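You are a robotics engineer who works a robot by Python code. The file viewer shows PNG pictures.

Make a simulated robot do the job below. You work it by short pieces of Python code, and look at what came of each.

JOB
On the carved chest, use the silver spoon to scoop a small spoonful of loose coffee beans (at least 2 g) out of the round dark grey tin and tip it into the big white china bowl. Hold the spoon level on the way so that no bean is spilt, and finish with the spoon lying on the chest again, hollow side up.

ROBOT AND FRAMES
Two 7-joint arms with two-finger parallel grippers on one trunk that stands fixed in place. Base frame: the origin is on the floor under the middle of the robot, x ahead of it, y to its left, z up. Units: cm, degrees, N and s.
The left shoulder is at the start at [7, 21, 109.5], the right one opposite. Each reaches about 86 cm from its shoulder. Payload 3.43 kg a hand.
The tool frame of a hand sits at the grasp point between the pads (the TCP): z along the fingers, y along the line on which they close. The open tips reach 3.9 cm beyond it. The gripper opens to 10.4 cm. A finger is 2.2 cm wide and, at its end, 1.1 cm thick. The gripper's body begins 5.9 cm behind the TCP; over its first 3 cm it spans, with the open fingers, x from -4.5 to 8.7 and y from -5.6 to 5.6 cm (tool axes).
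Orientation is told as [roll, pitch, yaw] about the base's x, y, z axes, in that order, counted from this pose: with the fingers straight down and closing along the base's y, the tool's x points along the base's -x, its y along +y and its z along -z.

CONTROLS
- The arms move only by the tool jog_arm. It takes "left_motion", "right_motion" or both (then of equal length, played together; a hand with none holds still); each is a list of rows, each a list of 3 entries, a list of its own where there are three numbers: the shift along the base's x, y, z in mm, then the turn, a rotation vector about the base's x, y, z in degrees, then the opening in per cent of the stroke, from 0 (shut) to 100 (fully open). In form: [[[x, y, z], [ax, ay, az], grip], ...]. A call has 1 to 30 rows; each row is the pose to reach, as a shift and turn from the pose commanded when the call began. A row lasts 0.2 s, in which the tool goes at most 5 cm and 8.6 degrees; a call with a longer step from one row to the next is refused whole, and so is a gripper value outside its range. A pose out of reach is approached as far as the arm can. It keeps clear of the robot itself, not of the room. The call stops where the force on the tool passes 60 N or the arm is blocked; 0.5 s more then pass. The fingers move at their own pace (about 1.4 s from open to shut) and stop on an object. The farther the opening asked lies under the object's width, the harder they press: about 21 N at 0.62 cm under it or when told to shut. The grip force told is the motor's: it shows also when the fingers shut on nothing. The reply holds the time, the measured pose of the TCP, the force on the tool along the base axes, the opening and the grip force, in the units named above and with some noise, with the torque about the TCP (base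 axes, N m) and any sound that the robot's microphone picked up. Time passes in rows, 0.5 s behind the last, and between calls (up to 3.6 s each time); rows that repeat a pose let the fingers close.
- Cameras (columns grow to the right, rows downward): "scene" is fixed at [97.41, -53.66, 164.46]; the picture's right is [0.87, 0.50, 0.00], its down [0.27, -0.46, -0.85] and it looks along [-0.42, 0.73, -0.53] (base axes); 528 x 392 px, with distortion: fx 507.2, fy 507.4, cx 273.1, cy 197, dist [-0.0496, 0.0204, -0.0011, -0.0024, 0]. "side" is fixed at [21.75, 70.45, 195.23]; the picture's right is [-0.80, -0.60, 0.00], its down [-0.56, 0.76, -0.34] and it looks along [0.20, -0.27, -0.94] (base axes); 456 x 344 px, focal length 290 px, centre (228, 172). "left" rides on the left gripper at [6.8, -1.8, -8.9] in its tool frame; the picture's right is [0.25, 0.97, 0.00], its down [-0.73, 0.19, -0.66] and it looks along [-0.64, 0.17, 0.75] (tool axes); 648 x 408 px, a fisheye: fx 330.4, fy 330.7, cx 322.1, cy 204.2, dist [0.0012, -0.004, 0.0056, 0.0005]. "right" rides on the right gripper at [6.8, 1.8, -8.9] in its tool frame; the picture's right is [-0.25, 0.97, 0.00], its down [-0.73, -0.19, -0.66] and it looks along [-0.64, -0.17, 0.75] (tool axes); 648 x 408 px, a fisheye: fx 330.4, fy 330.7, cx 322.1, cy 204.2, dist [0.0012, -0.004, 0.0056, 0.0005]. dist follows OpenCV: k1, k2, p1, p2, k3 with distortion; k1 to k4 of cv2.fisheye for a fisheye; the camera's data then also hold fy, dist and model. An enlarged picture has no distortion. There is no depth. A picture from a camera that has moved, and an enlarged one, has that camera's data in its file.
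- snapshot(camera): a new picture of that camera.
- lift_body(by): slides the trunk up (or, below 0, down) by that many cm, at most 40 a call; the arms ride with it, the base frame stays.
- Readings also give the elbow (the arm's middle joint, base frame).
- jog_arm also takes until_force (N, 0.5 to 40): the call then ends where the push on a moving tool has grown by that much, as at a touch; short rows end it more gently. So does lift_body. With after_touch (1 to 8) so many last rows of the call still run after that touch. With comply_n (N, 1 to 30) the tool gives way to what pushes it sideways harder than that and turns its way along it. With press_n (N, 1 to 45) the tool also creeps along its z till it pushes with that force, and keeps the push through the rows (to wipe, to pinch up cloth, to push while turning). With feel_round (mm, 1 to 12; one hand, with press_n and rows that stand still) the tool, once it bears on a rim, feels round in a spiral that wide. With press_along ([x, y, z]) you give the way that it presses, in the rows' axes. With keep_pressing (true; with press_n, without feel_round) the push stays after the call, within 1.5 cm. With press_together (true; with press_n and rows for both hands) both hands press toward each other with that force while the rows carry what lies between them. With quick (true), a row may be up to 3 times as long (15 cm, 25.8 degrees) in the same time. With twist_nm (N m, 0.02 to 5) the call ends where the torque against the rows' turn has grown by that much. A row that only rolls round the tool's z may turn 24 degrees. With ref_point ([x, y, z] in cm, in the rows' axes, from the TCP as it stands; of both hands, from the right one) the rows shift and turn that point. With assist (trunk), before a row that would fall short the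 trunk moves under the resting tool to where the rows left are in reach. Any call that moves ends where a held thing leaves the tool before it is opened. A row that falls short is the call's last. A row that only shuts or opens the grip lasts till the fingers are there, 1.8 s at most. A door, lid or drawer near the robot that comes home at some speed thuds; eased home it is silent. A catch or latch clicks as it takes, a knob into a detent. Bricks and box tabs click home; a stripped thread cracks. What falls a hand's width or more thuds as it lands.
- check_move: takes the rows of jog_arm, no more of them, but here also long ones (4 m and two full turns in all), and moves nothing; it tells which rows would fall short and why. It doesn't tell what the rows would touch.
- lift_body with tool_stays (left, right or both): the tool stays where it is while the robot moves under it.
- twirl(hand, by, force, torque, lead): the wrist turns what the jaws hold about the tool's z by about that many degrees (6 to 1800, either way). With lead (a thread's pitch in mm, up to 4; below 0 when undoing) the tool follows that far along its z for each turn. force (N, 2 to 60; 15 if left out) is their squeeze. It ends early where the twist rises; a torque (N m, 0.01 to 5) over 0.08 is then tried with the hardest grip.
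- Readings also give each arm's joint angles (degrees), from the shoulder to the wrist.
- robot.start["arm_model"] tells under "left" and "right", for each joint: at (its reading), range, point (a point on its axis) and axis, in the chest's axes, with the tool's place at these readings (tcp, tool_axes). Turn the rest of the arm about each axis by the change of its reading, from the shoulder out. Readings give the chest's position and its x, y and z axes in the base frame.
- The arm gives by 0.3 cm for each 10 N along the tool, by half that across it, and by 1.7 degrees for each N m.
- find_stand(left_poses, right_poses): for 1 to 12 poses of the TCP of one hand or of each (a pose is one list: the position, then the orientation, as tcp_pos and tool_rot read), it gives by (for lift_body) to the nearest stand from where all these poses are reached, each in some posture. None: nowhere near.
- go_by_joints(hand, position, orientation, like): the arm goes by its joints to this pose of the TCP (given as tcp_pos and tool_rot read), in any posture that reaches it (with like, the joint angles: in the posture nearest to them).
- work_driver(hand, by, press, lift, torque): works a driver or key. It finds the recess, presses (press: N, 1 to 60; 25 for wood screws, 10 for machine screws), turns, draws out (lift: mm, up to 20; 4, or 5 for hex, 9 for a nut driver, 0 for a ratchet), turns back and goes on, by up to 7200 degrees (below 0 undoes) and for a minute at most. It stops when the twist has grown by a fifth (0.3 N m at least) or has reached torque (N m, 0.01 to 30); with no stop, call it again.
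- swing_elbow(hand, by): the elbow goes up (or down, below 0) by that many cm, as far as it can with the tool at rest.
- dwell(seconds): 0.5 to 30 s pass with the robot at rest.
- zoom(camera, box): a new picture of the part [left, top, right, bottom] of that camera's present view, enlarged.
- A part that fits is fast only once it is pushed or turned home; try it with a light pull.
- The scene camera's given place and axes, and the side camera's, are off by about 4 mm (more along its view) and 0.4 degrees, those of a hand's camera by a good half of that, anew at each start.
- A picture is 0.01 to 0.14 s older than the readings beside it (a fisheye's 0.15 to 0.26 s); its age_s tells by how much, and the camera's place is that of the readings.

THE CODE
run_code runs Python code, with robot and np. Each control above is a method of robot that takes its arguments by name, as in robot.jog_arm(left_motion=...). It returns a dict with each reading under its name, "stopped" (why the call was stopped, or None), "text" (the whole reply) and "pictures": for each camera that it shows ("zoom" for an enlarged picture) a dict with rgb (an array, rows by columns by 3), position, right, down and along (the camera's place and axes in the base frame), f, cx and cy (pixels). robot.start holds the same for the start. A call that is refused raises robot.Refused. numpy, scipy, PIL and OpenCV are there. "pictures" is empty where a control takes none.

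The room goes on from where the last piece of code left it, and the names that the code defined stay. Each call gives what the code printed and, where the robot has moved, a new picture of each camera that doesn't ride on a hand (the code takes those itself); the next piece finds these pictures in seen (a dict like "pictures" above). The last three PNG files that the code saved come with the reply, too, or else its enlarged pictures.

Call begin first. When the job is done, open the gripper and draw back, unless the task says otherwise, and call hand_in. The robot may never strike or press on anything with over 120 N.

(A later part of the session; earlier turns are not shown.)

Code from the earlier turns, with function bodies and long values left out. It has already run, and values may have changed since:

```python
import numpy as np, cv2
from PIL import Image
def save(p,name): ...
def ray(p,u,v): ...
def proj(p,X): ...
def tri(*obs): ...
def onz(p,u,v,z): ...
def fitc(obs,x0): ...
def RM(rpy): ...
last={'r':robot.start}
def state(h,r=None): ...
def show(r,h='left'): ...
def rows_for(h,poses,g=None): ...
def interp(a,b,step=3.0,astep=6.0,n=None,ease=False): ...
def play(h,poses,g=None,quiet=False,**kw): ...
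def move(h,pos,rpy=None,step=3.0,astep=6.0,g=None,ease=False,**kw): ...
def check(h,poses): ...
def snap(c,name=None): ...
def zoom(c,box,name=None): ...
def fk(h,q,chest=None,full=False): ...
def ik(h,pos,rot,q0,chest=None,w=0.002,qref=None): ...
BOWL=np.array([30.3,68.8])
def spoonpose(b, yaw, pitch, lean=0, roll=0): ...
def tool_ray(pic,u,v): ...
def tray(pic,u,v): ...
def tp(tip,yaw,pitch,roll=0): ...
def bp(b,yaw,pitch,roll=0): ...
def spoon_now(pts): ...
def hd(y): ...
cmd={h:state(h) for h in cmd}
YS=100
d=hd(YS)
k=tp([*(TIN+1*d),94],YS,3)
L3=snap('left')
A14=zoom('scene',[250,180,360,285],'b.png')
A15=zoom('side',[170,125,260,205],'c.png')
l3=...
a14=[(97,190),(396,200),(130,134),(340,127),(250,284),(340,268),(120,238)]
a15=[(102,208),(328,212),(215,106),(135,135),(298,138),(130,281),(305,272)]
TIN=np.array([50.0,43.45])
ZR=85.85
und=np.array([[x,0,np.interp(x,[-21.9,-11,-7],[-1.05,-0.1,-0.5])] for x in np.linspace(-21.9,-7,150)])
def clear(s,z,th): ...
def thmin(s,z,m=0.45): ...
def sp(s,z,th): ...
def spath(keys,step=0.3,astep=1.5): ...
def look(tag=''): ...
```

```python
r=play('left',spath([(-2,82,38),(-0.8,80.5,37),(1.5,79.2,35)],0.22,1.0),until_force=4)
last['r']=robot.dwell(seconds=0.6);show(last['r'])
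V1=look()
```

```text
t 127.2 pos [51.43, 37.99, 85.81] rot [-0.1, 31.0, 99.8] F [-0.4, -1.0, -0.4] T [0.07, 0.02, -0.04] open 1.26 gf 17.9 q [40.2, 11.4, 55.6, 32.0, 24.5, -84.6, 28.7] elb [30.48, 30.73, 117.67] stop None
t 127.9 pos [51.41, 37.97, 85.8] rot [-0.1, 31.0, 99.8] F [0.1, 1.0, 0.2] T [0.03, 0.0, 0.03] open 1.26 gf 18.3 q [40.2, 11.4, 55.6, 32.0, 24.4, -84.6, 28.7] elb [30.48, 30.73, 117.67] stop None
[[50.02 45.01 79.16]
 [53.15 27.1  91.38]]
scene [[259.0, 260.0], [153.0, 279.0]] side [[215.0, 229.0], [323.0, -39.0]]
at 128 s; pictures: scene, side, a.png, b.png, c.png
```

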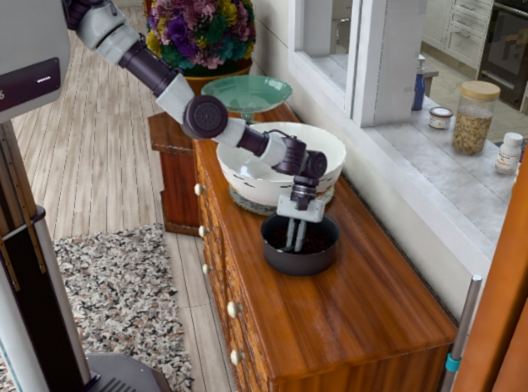

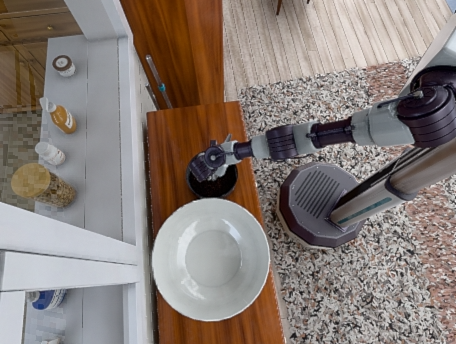

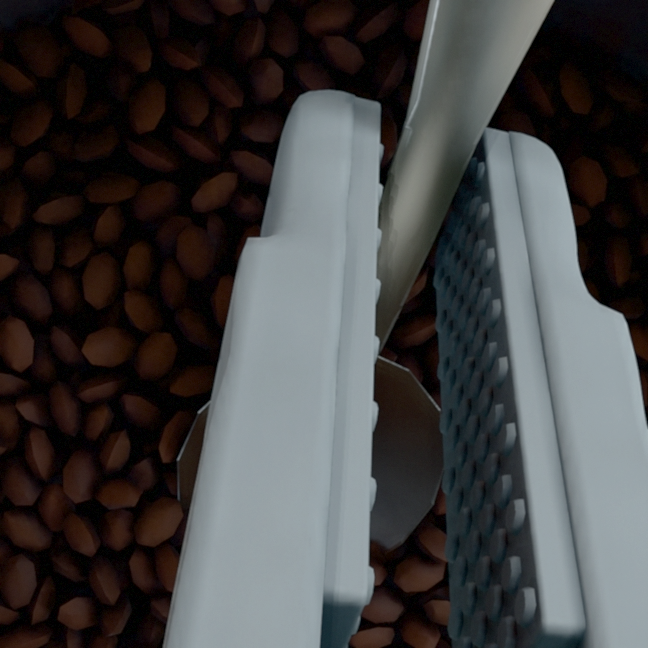

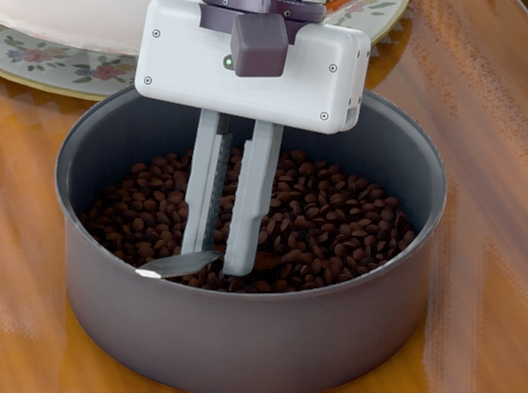

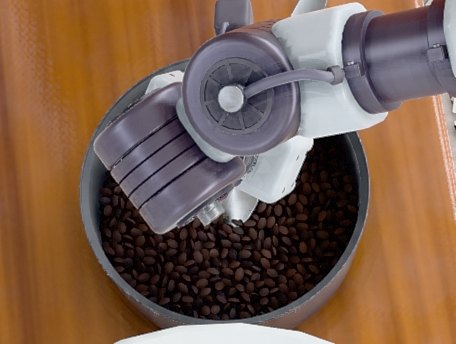

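```python
r=play('left',spath([(1.5,79.2,35),(3,78.9,31.8),(5.5,78.85,28.1)],0.22,1.0),until_force=4)
last['r']=robot.dwell(seconds=0.6);show(last['r'])
V2=look()
```

```text
t 136.1 pos [50.89, 40.88, 84.47] rot [0.1, 24.1, 99.8] F [-0.3, -0.2, -0.6] T [0.0, 0.02, -0.02] open 1.26 gf 18.2 q [40.3, 14.1, 52.7, 27.7, 23.0, -78.2, 30.9] elb [30.25, 31.85, 118.17] stop None
t 136.8 pos [50.91, 40.88, 84.48] rot [0.0, 24.1, 99.8] F [0.3, -0.8, -0.2] T [-0.01, 0.04, -0.01] open 1.26 gf 18.6 q [40.3, 14.1, 52.6, 27.8, 23.0, -78.2, 30.9] elb [29.98, 31.92, 118.04] stop None
[[49.39 48.65 78.75]
 [52.75 29.43 88.69]]
scene [[278.0, 228.0], [169.0, 294.0]] side [[192.0, 272.0], [309.0, 4.0]]
at 137 s; pictures: scene, side, a.png, b.png, c.png
```

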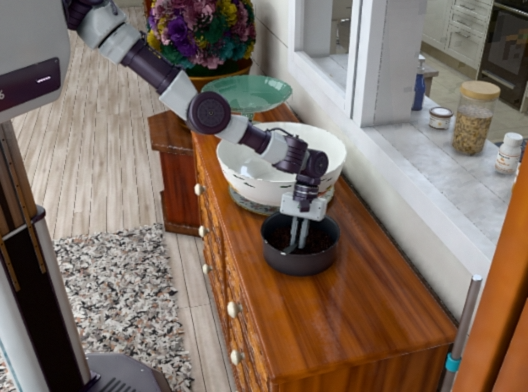

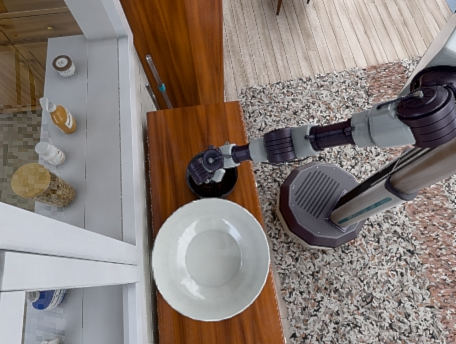

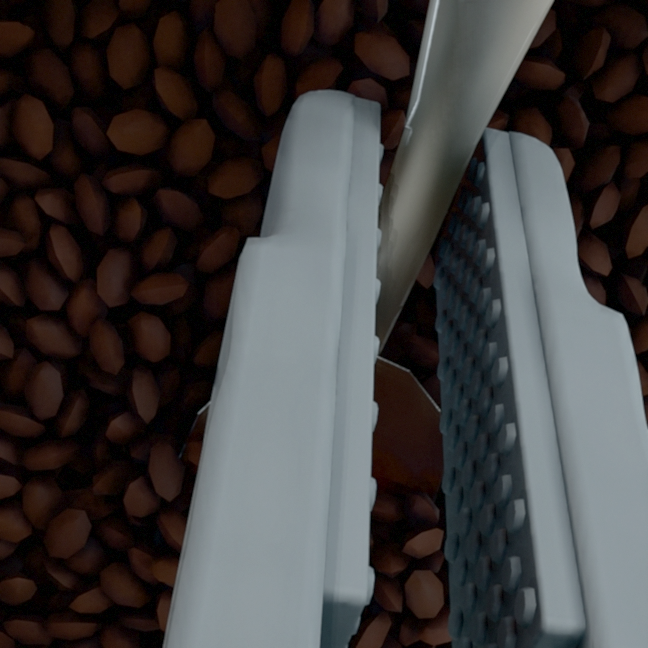

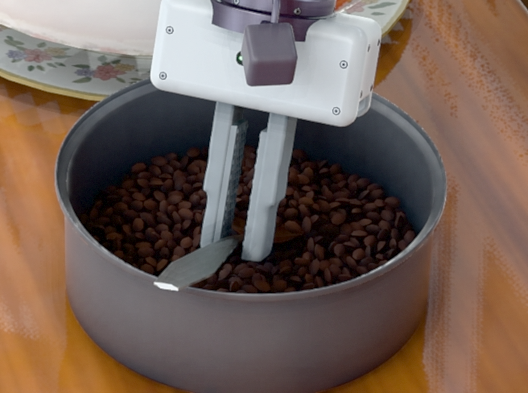

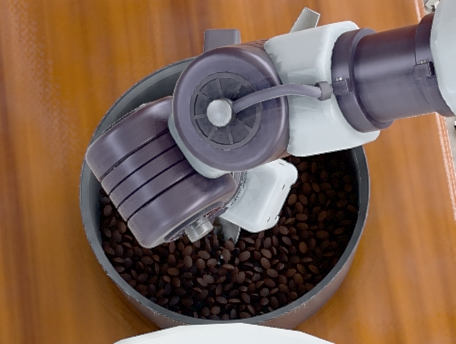

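```python
check('left',[sp(7,78.9,26),sp(8.9,78.95,23.8),sp(9,81,18),sp(9,84,9),sp(9,87.5,0)])
r=play('left',spath([(5.5,78.85,28.1),(7,78.9,26),(8.9,78.95,23.8)],0.2,1.0),until_force=4)
last['r']=robot.dwell(seconds=0.6);show(last['r'])
V3=look()
```

```text
every row is in reach
t 144.9 pos [50.34, 44.01, 84.07] rot [0.1, 19.7, 99.9] F [-0.4, 0.1, -0.4] T [-0.01, 0.03, 0.01] open 1.26 gf 18.3 q [40.8, 17.2, 50.8, 23.6, 21.2, -73.8, 32.8] elb [30.33, 33.81, 119.02] stop None
t 145.6 pos [50.35, 44.04, 84.08] rot [0.1, 19.6, 99.9] F [0.5, -0.1, -0.7] T [-0.03, -0.04, -0.01] open 1.26 gf 19.1 q [40.8, 17.2, 50.8, 23.6, 21.2, -73.8, 32.8] elb [30.33, 33.81, 119.02] stop None
[[48.74 52.23 78.99]
 [52.26 32.3  87.37]]
scene [[296.0, 188.0], [188.0, 280.0]] side [[169.0, 313.0], [290.0, 44.0]]
at 146 s; pictures: scene, side, a.png, b.png, c.png
```

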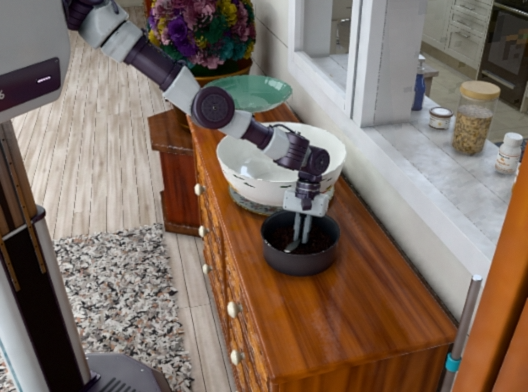

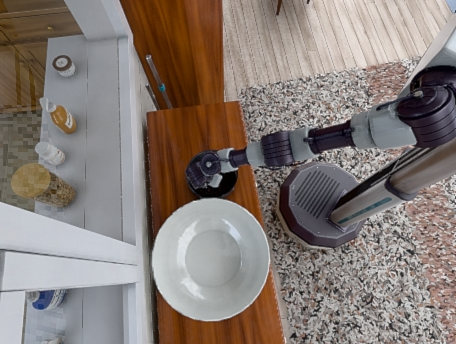

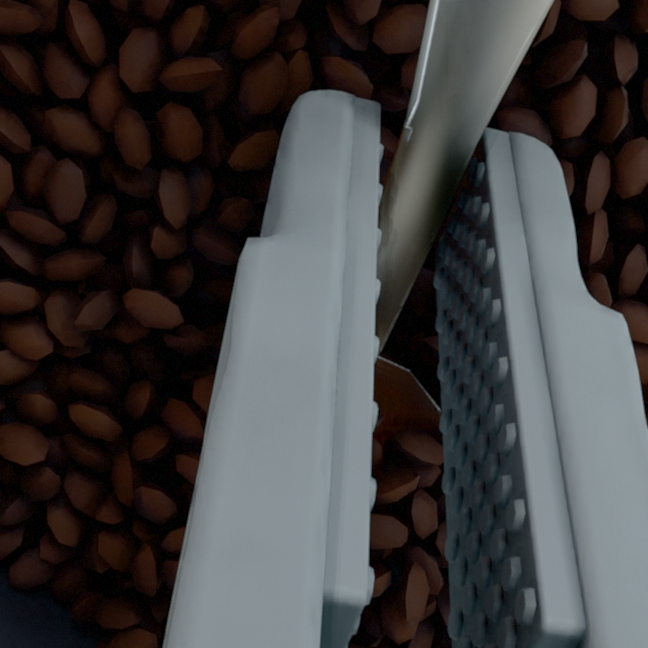

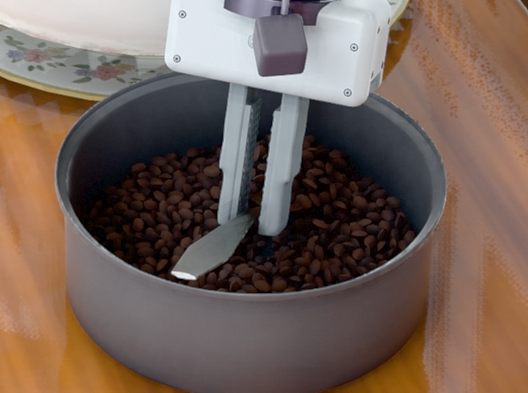

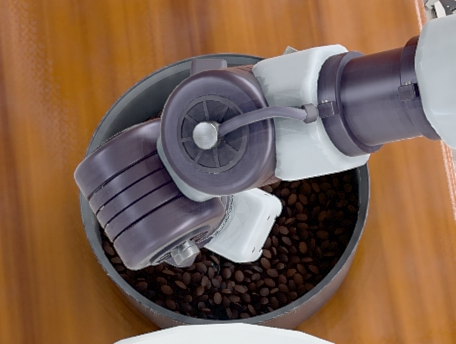

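```python
r=play('left',spath([(8.9,78.95,23.8),(9.1,80,20.8),(9.1,81,17.8),(9.1,82,15),(9.0,84,9)],0.2,0.7),until_force=5)
if not r['stopped']:
    r=play('left',spath([(9.0,84,9),(8.7,86,3.2),(8.0,87.5,-0.5),(6.5,87.8,-1)],0.22,0.7))
last['r']=robot.dwell(seconds=1);show(last['r'])
V4=look()
```

```text
t 155.4 pos [50.36, 43.1, 86.66] rot [0.3, 5.0, 100.1] F [-0.2, 0.1, -1.4] T [0.02, 0.01, -0.01] open 1.26 gf 18.2 q [33.2, 8.2, 31.9, 48.0, 40.1, -80.1, 29.4] elb [28.44, 27.84, 114.93] stop None
t 160.7 pos [51.01, 40.22, 89.05] rot [-0.1, -5.2, 100.0] F [-0.8, 0.4, -0.5] T [0.0, -0.03, -0.01] open 1.26 gf 18.5 q [29.0, 6.7, 12.8, 57.0, 54.4, -83.1, 31.4] elb [26.67, 26.15, 113.47] stop None
t 161.7 pos [50.98, 40.25, 89.04] rot [-0.1, -5.2, 100.0] F [0.3, 0.3, -0.4] T [0.03, -0.02, 0.0] open 1.26 gf 18.2 q [29.0, 6.7, 12.8, 56.9, 54.3, -83.1, 31.4] elb [26.67, 26.15, 113.47] stop None
[[49.13 49.78 87.92]
 [52.96 28.23 87.04]]
scene [[289.0, 83.0], [161.0, 336.0]] side [[176.0, 250.0], [316.0, 1.0]]
at 162 s; pictures: scene, side, a.png, b.png, c.png
```

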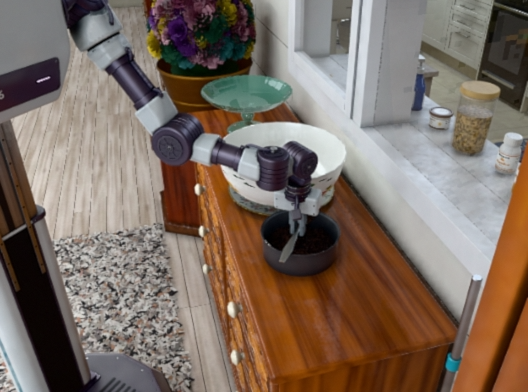

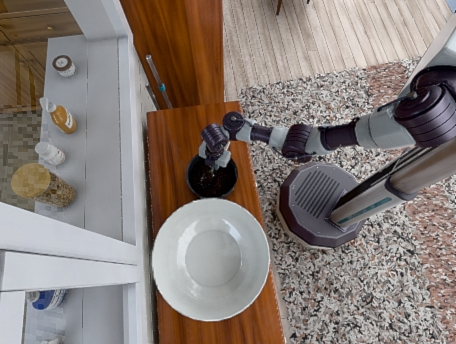

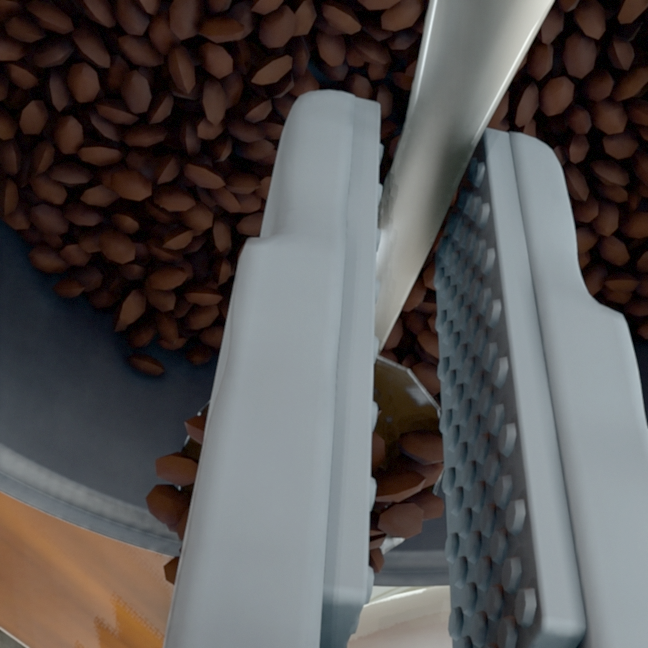

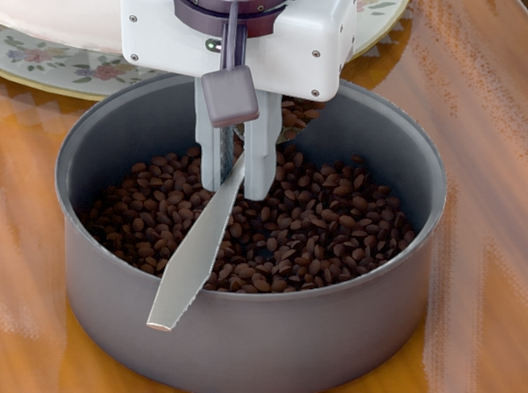

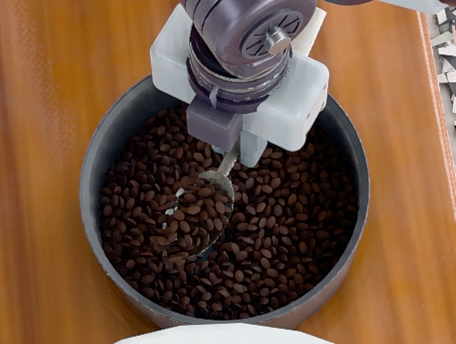

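```python
def closeup(names=('a.png','b.png'),hw=(11,14)):
    c=spoon_now([[-3.4,0,0]])[0]
    out=[]
    for cam,n,h in (('side',names[0],hw[0]),('scene',names[1],hw[1]*1.6)):
        u,v=proj(robot.start['pictures'][cam],c)[0]
        Z=zoom(cam,[u-h*1.3,v-h,u+h*1.3,v+h]);out.append(Z)
        im=(255*(Z['rgb']/255.)**0.6).astype(np.uint8)
        Image.fromarray(im).resize((im.shape[1]*2,im.shape[0]*2),Image.LANCZOS).save(n)
    return out
CU=closeup()
```

```text
at 162 s; pictures: a.png, b.png
```

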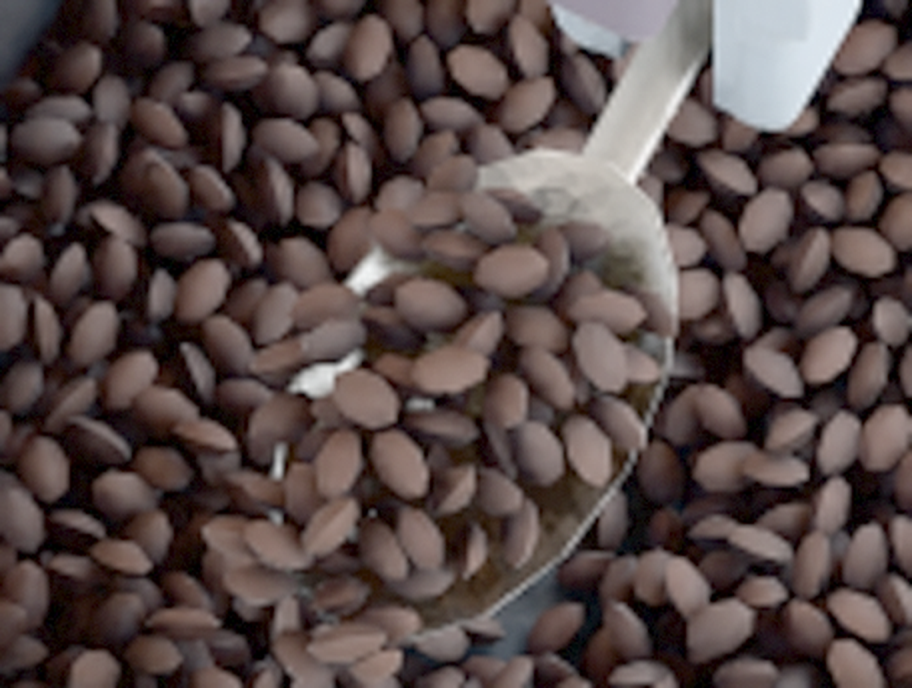

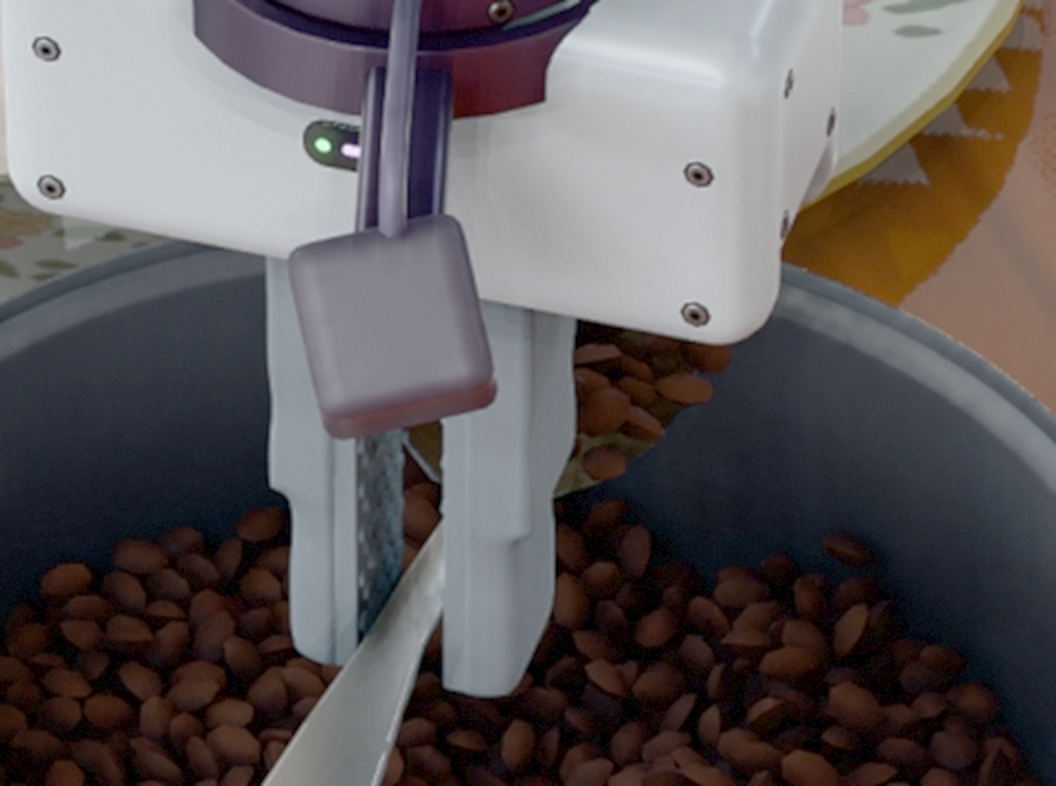

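```python
def bpath(keys,step=0.4,astep=1.5,ease=False):
    # keys: x,y,z,yaw,pitch,roll of the spoon's bowl
    out=[]
    for a,b in zip(keys[:-1],keys[1:]):
        a=np.array(a,float);b=np.array(b,float);k=1.5 if ease else 1
        n=int(max(1,np.ceil(k*np.linalg.norm((b-a)[:3])/step),np.ceil(k*np.linalg.norm((b-a)[3:])/astep)))
        ts=np.arange(1,n+1)/n
        if ease: ts=ts*ts*(3-2*ts)
        for t in ts:
            v=a+(b-a)*t;out.append(bp(v[:3],v[3],v[4],v[5]))
    return out
b0=[*(TIN+3.1*d),87.74,YS,-1,0]
c=[*(TIN+0.5*d)]
play('left',bpath([b0,c+[88.3,YS,0,0]],0.4,ease=True))
ks=[c+[88.3,YS,0,0],c+[88.3,YS,0,-7],c+[88.3,YS,0,7],c+[88.3,YS,0,0],c+[88.3,YS,4,0],c+[89.5,YS,-5,0],c+[88.5,YS,0,0]]
play('left',bpath(ks,0.6,2.5))
p0,R0_=cmd['left'];n=np.array([-d[1],d[0],0]);d3=np.array([*d,0])
sh=[(p0+n*0.6*s,R0_) for s in (1,-1,1,-1,1,-1,0)]+[(p0+d3*0.6*s,R0_) for s in (1,-1,1,-1,1,-1,0,0)]
play('left',sh)
last['r']=robot.dwell(seconds=1)
B=zoom('left',[230,190,370,310]);Image.fromarray((255*(B['rgb']/255.)**0.7).astype(np.uint8)).save('c.png')
CU=closeup()
```

```text
t 164.0 pos [51.17, 37.69, 89.62] rot [-0.1, -4.2, 100.1] F [-0.5, 0.6, -1.2] T [0.02, -0.03, -0.01] open 1.26 gf 18.3 q [28.6, 5.7, 8.9, 59.1, 57.9, -86.0, 31.6] elb [26.62, 24.86, 112.87] stop None
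t 168.5 pos [51.18, 37.75, 89.64] rot [-0.3, -4.3, 100.0] F [-0.3, -1.0, -0.4] T [-0.03, 0.04, -0.01] open 1.26 gf 18.2 q [28.4, 5.9, 8.2, 59.7, 58.8, -86.4, 31.4] elb [26.31, 24.95, 113.23] stop None
t 171.9 pos [51.42, 37.68, 89.6] rot [0.3, -4.1, 100.0] F [-0.2, -0.1, -0.7] T [0.02, 0.0, -0.01] open 1.26 gf 18.2 q [29.1, 5.9, 8.5, 58.4, 58.5, -86.2, 31.3] elb [26.69, 25.47, 113.26] stop None
at 173 s; pictures: scene, side, c.png, a.png, b.png
```

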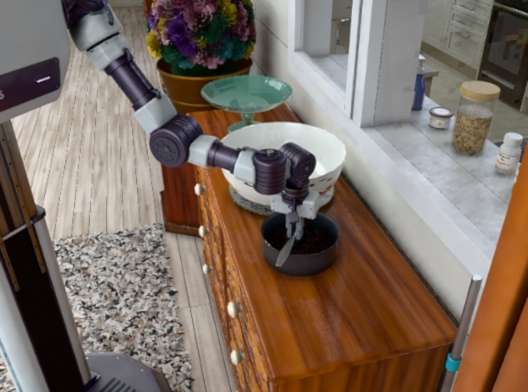

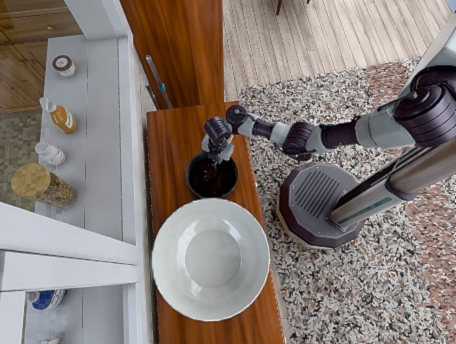

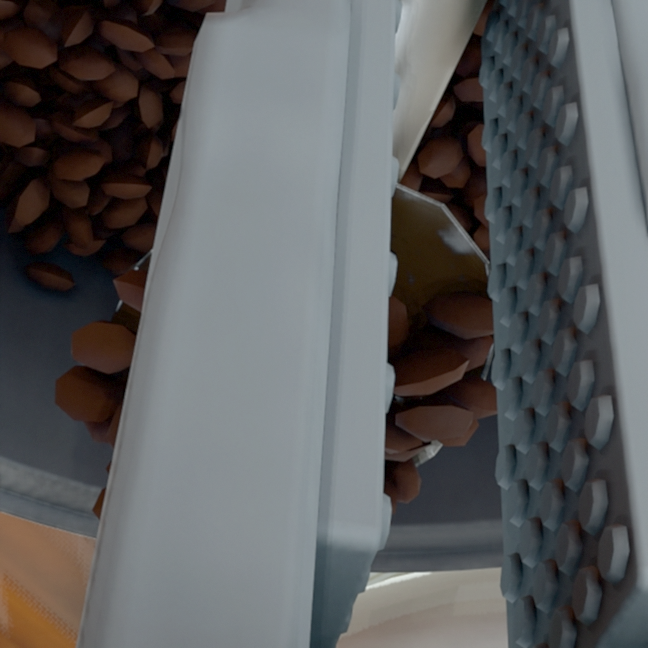

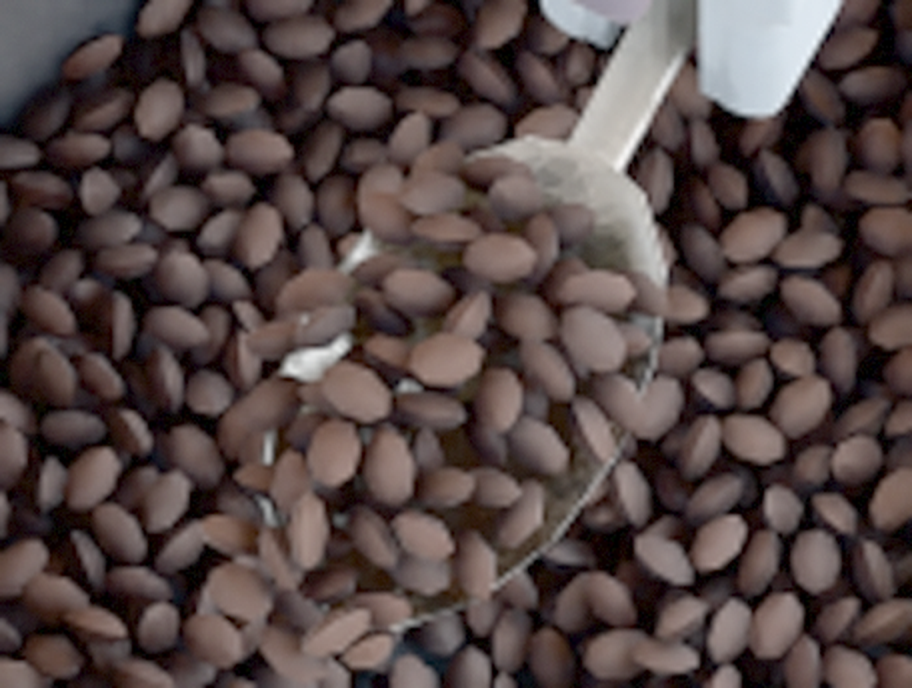

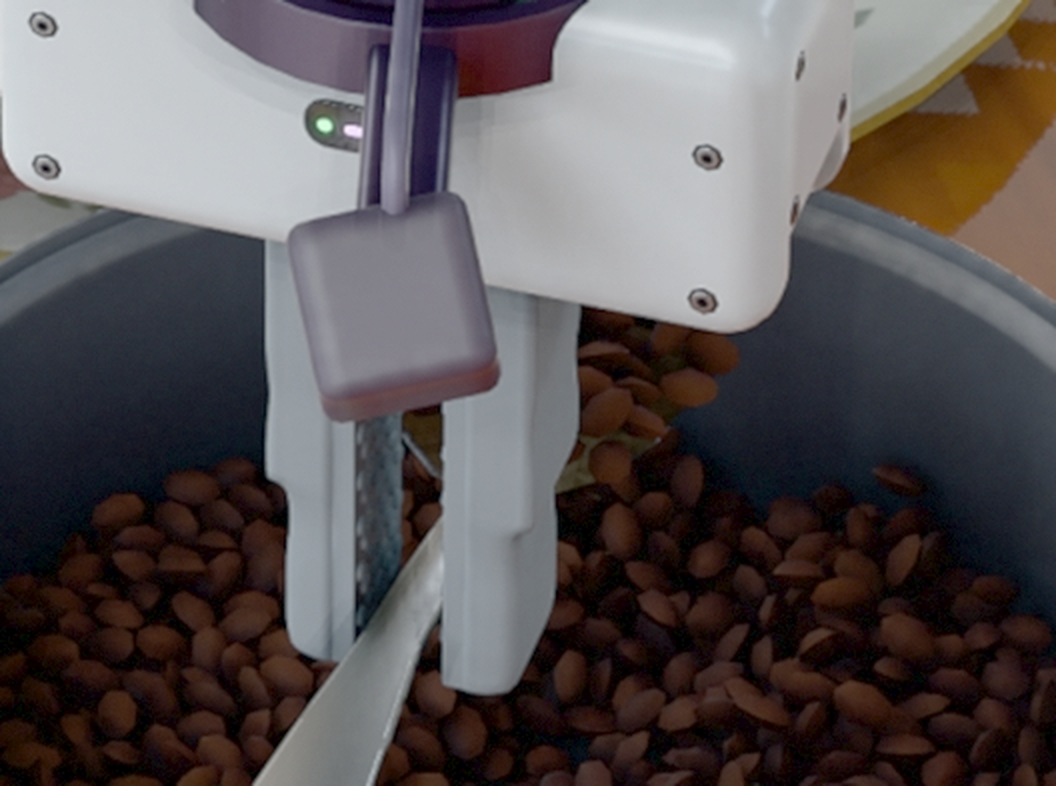

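```python
def shake(a=0.7):
    p0,R0_=cmd['left']
    return [(p0+n*a*s,R0_) for s in (1,-1,1,-1,0)]+[(p0+d3*a*s,R0_) for s in (1,-1,1,-1,0,0)]
play('left',bpath([c+[88.5,YS,0,0],c+[86.5,YS,9,13]],0.6,2.0),quiet=True)
play('left',shake())
play('left',bpath([c+[86.5,YS,9,13],c+[89.3,YS,-3,-5]],0.6,2.0),quiet=True)
play('left',shake(),quiet=True)
play('left',bpath([c+[89.3,YS,-3,-5],c+[89,YS,0,0]],0.6,2.0))
last['r']=robot.dwell(seconds=2)
B=zoom('left',[230,190,370,310]);Image.fromarray((255*(B['rgb']/255.)**0.7).astype(np.uint8)).save('c.png')
CU=closeup()
```

```text
t 177.8 pos [51.52, 38.18, 88.73] rot [12.8, 5.2, 99.0] F [0.7, -0.4, -0.4] T [-0.02, -0.02, -0.04] open 1.26 gf 18.1 q [41.0, 9.4, 16.7, 33.8, 45.5, -88.3, 35.0] elb [32.17, 27.57, 117.99] stop None
t 183.7 pos [51.14, 37.75, 90.28] rot [0.2, -4.3, 99.9] F [0.6, 0.1, -0.3] T [0.03, 0.01, 0.01] open 1.26 gf 18.6 q [28.9, 6.5, 6.5, 59.5, 61.9, -87.9, 29.3] elb [26.52, 25.45, 113.15] stop None
at 186 s; pictures: scene, side, c.png, a.png, b.png
```

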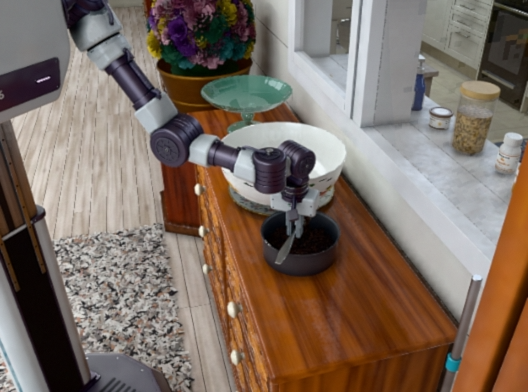

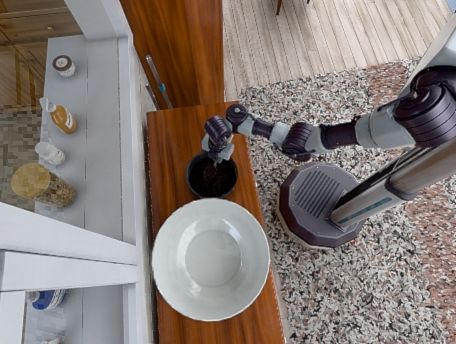

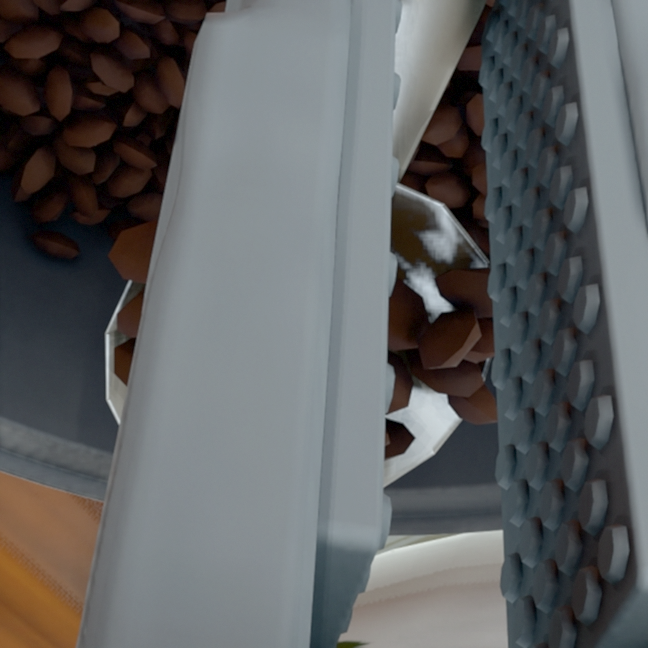

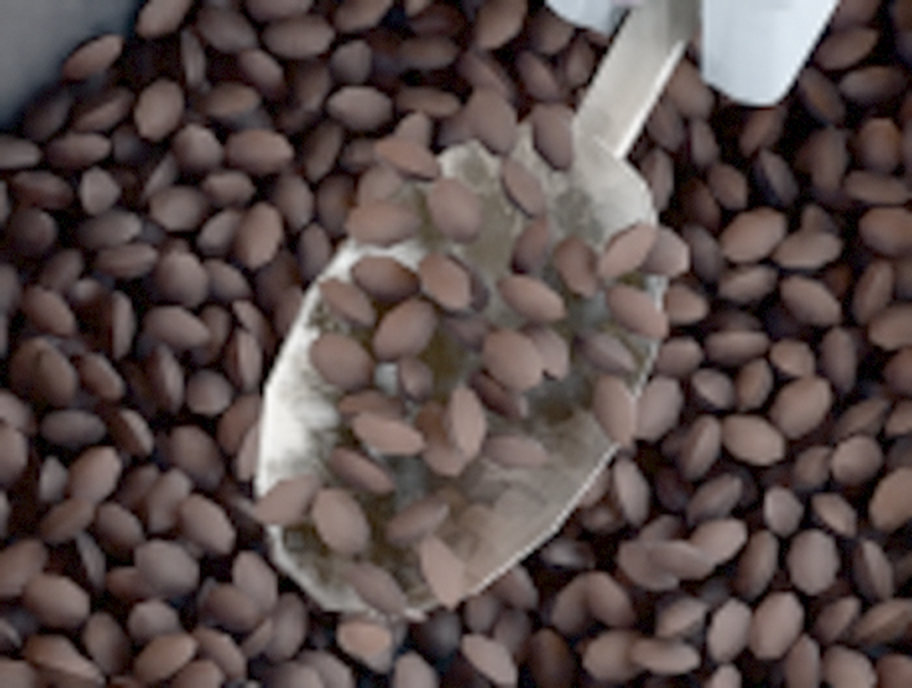

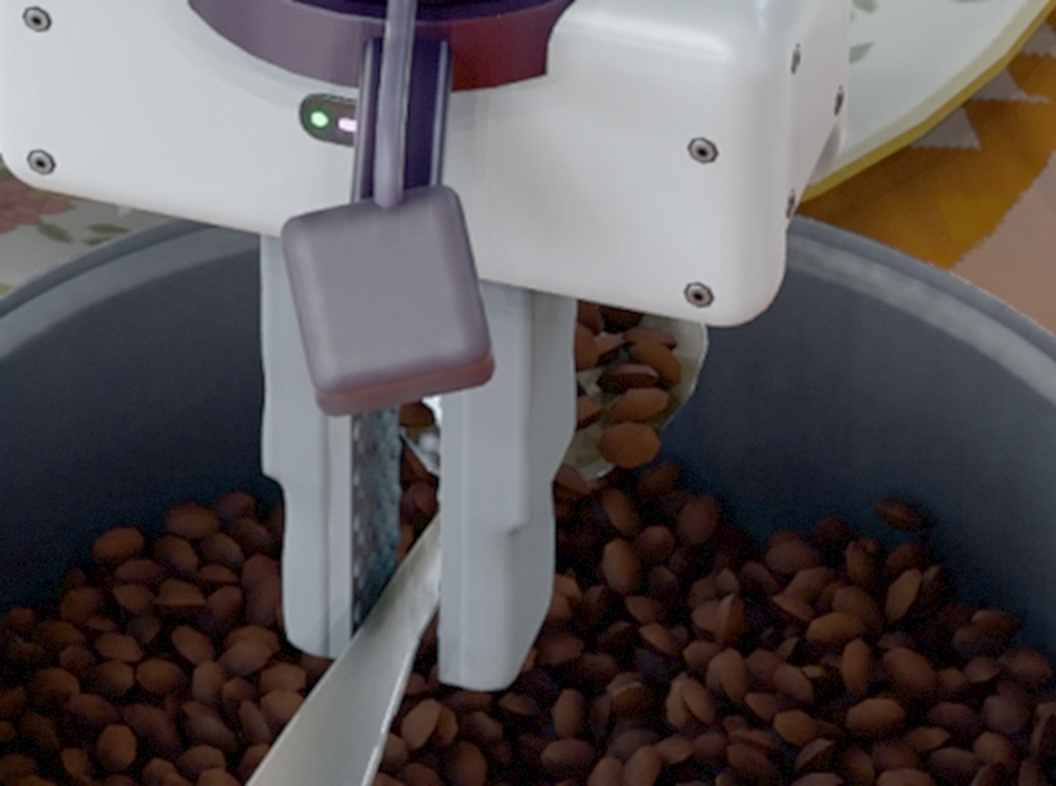

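```python
def bk(v): return bp(v[:3],v[3],v[4],v[5])
carry=[c+[89,YS,0,0],c+[96.8,110,0,0],[43,52.3,96.8,120,0,0],[36,61.3,96.8,130,0,0],[27,70.5,96.8,140,0,0],[26.5,70.5,90,142,0,0],[26,70.5,84.5,145,0,0]]
for y2,x2,yy2 in ((150,34,65),(165,35,66),(165,36,63),(175,36,66)):
    tipk=[[29.5,68.5,83.5,(145+y2)/2,25,0],[32,67,84,y2,45,0],[x2,yy2,85,y2,65,0]]
    check('left',[bk(v) for v in carry[1:]+tipk])
    q=np.array(last['r']['left_joint angles'])
    for v in carry[1:]+tipk:
        p_,R_=bk(v);q,er=ik('left',p_,R_,q)
    pts=fk('left',q,full=True)[2];print(q.round(),round(er,2),pts[3:].round().tolist(),np.linalg.norm(pts[5][:2]-BOWL).round(1))
```

```text
left hand would fall short: row 9 (row 9: the arm is stretched; short by 1.9 cm and 19.0 degrees; the last pose is in reach with the trunk moved by -15.0 cm; with assist the robot looks for a place from which the rows are in reach)
[ 21.  46. 122.  11.  -0. -87.  50.] 1.9 [[14.0, 48.0, 121.0], [19.0, 65.0, 107.0], [20.0, 71.0, 102.0], [24.0, 69.0, 100.0]] 10.7
every row is in reach
[ 23.  43. 130.  15.   0. -81.  54.] 0.08 [[15.0, 47.0, 120.0], [19.0, 64.0, 105.0], [20.0, 70.0, 101.0], [24.0, 69.0, 98.0]] 10.7
every row is in reach
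[ 33.  35. 122.  36.  21. -90.  35.] 0.0 [[21.0, 44.0, 119.0], [22.0, 62.0, 106.0], [21.0, 67.0, 101.0], [25.0, 66.0, 98.0]] 9.8
every row is in reach
[ 34.  36. 129.  37.  12. -84.  45.] 0.0 [[21.0, 44.0, 119.0], [22.0, 62.0, 106.0], [20.0, 68.0, 101.0], [25.0, 67.0, 98.0]] 10.2
at 186 s; pictures: scene, side
```

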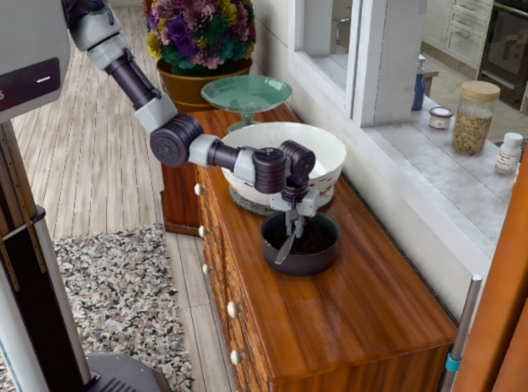

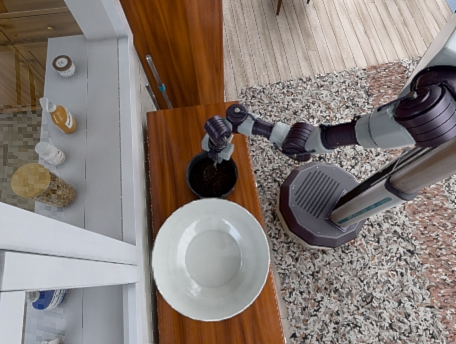

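```python
play('left',bpath([c+[89,YS,0,0],c+[97,112,0,0]],0.5,1.5,ease=True))
last['r']=robot.dwell(seconds=1)
CU=closeup()
print(spoon_now([[0,0,0],[-3.4,0,-1.05],[-21.9,0,-1.05]]).round(1))
B=zoom('left',[230,190,370,310]);Image.fromarray((255*(B['rgb']/255.)**0.7).astype(np.uint8)).save('c.png')
```

```text
t 190.6 pos [52.58, 38.06, 98.28] rot [0.1, -4.1, 112.1] F [1.3, -0.1, 0.0] T [-0.01, 0.03, -0.03] open 1.26 gf 17.6 q [30.6, 18.9, -14.0, 69.8, 65.4, -111.4, 50.5] elb [26.61, 31.94, 115.04] stop None
[[48.8 47.  97. ]
 [50.1 43.9 95.9]
 [57.  26.7 95.9]]
at 192 s; pictures: scene, side, a.png, b.png, c.png
```

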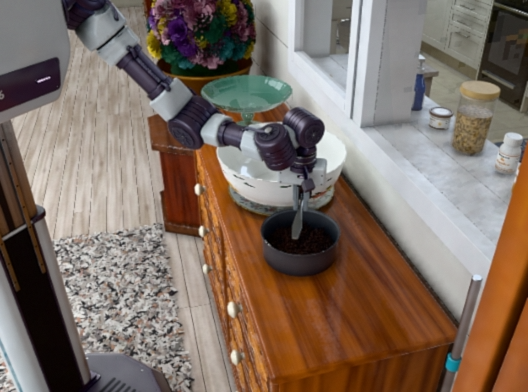

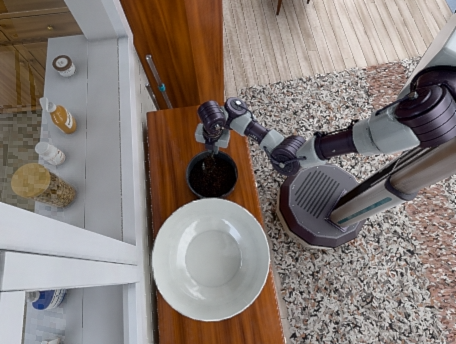

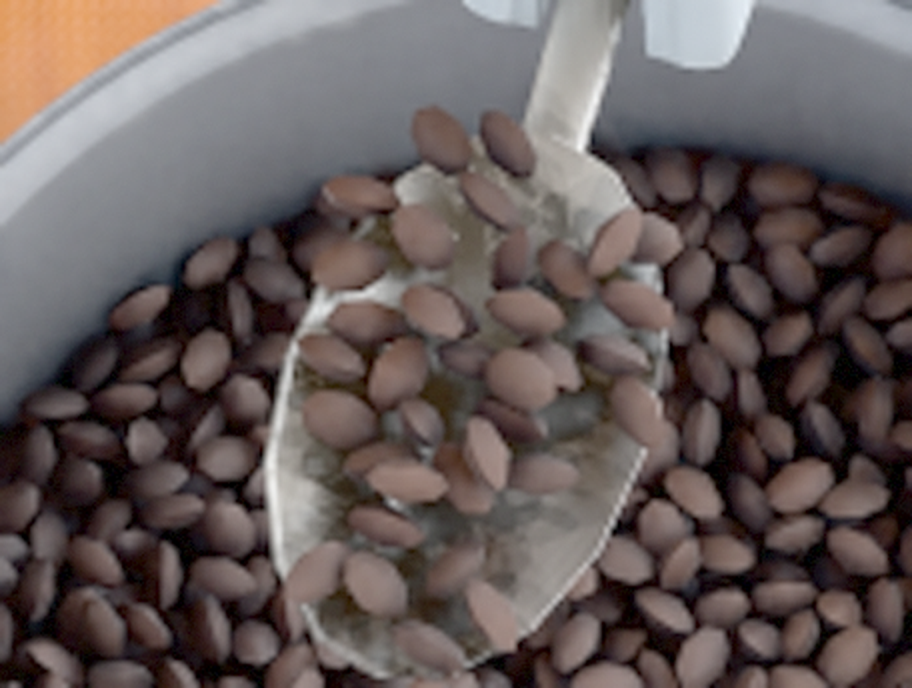

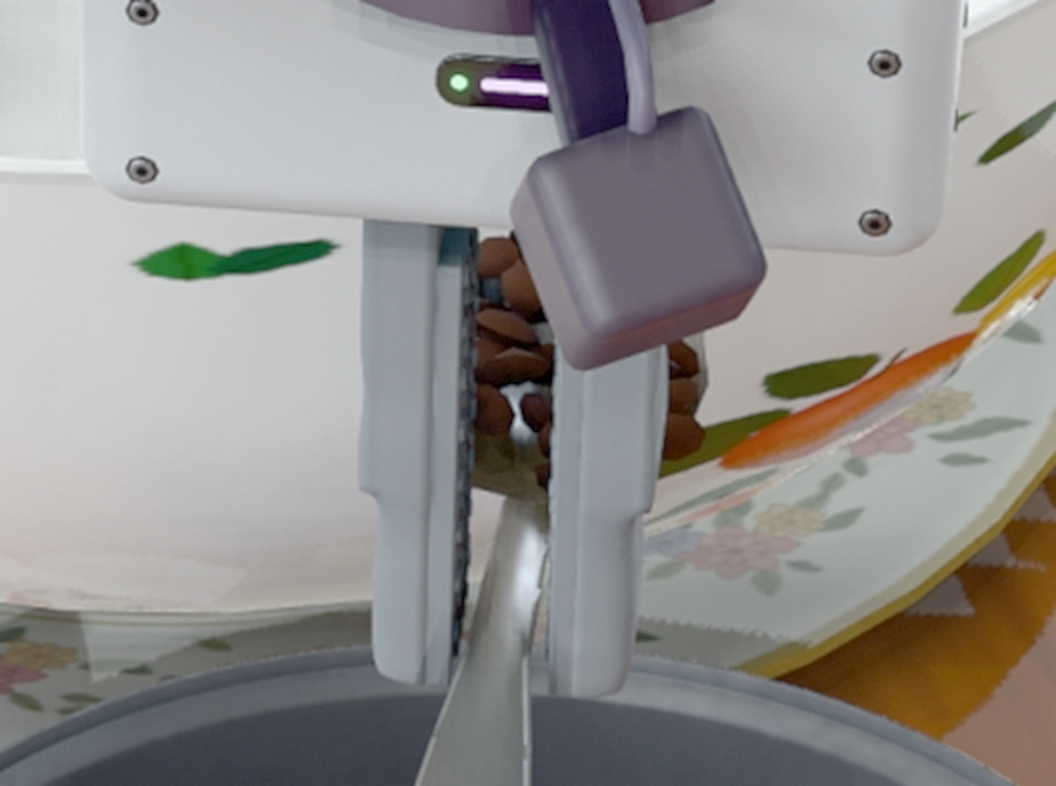

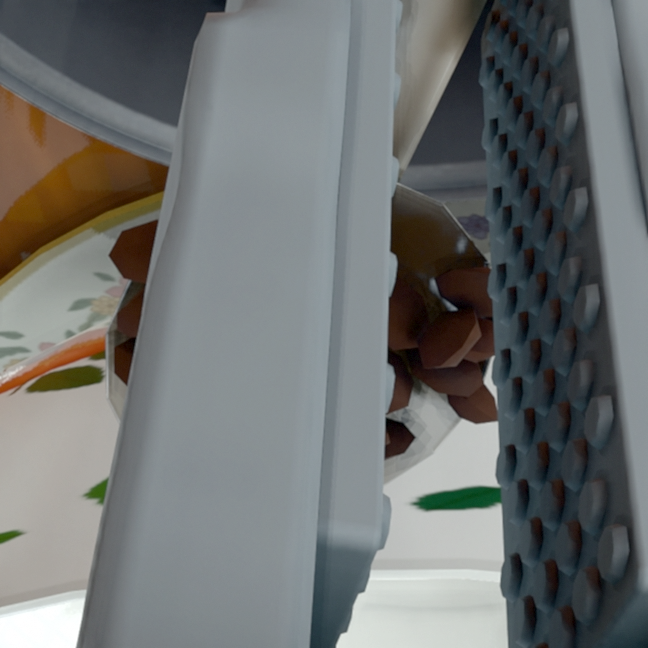

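```python
ps=bpath([c+[97,112,0,0],[34,64,97,133,0,0]],1.3,3,ease=True);print(len(ps))
print(robot.check_move(left_motion=rows_for('left',ps[:30]))['text'])
assert len(ps)<=30
play('left',ps)
last['r']=robot.dwell(seconds=0.5)
CU=closeup(hw=(14,14))
A16=zoom('side',[140,140,290,330],'c.png')
```

```text
30
every row is in reach
t 197.9 pos [38.61, 59.59, 98.29] rot [0.1, -4.3, 132.8] F [-0.7, 0.7, -1.5] T [-0.01, 0.01, -0.02] open 1.26 gf 18.8 q [19.5, 30.7, 18.6, 67.7, 62.6, -108.3, 41.6] elb [19.64, 40.09, 115.08] stop None
at 198 s; pictures: scene, side, a.png, b.png, c.png
```

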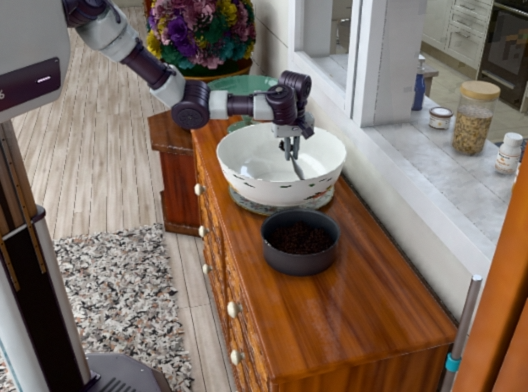

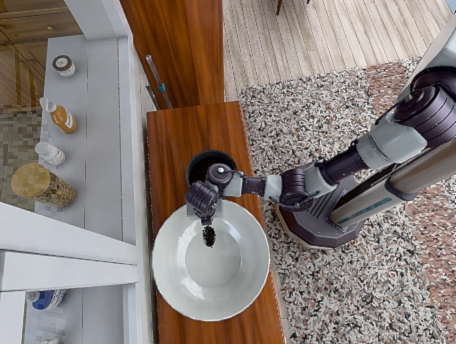

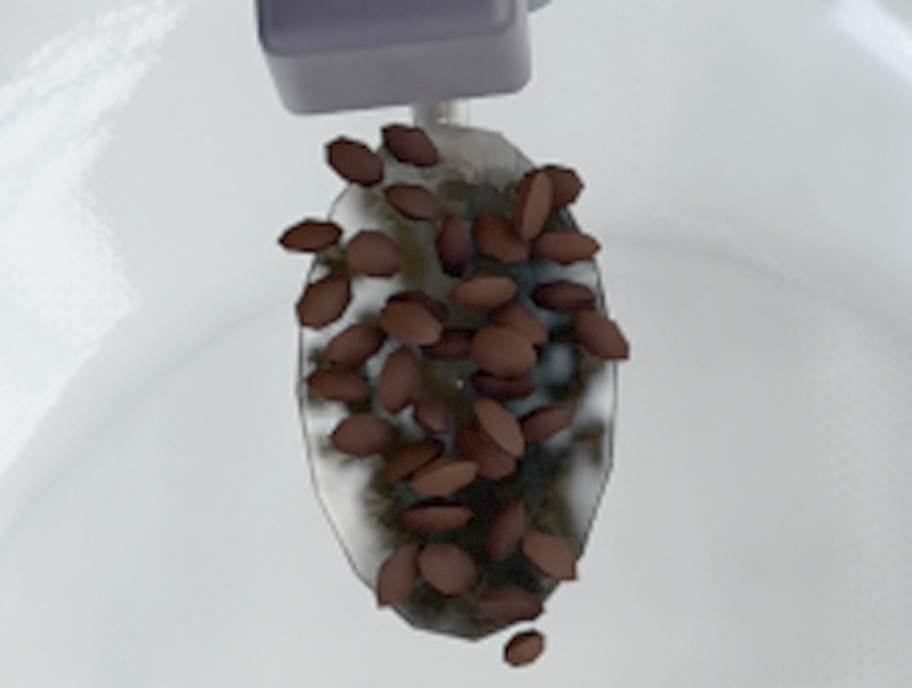

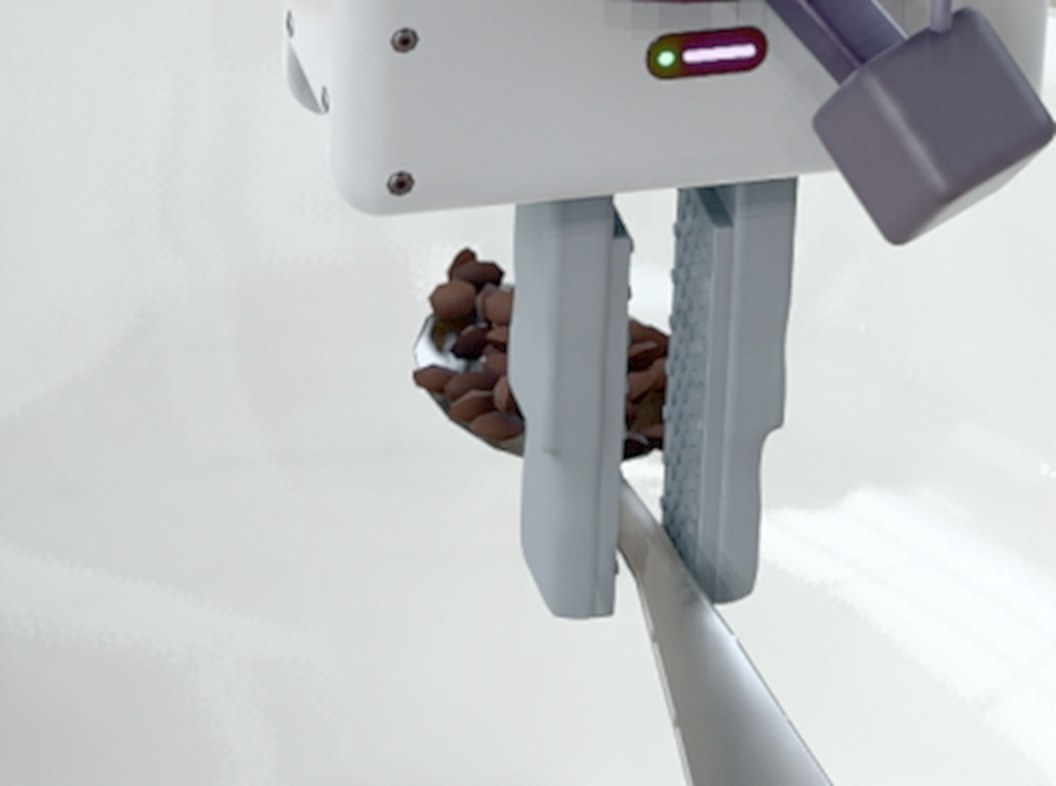

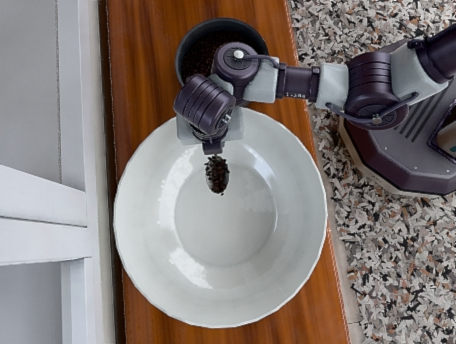

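```python
play('left',bpath([[34,64,97,133,0,0],[27,70,96.5,142,0,0]],1.0,2.5,ease=True))
print(spoon_now([[0,0,0],[-21.9,0,-1.05]]).round(1))
r=play('left',bpath([[27,70,96.5,142,0,0],[26.5,70,84.5,146,0,0]],0.7,2.5,ease=True),until_force=5)
last['r']=robot.dwell(seconds=0.5)
print(spoon_now([[0,0,0],[-21.9,0,-1.05]]).round(1))
A16=zoom('side',[170,215,260,300],'a.png')
A17=zoom('scene',[205,100,360,225],'b.png')
snap('left','c.png');
```

```text
t 201.5 pos [32.2, 66.31, 97.78] rot [0.1, -4.1, 142.0] F [0.5, -0.2, -0.7] T [-0.01, -0.04, -0.02] open 1.26 gf 17.9 q [19.6, 33.6, 33.9, 59.5, 60.4, -101.7, 37.5] elb [19.32, 42.0, 116.4] stop None
[[24.5 72.1 96.5]
 [41.7 58.7 95.5]]
t 207.6 pos [31.94, 66.68, 85.79] rot [0.2, -4.2, 145.9] F [0.4, -0.2, -0.6] T [-0.01, 0.0, -0.02] open 1.26 gf 18.0 q [29.8, 31.3, 57.1, 29.9, 37.0, -66.2, 49.5] elb [22.94, 41.76, 118.28] stop None
[[23.8 71.9 84.5]
 [42.  59.7 83.5]]
at 208 s; pictures: scene, side, a.png, b.png, c.png
```

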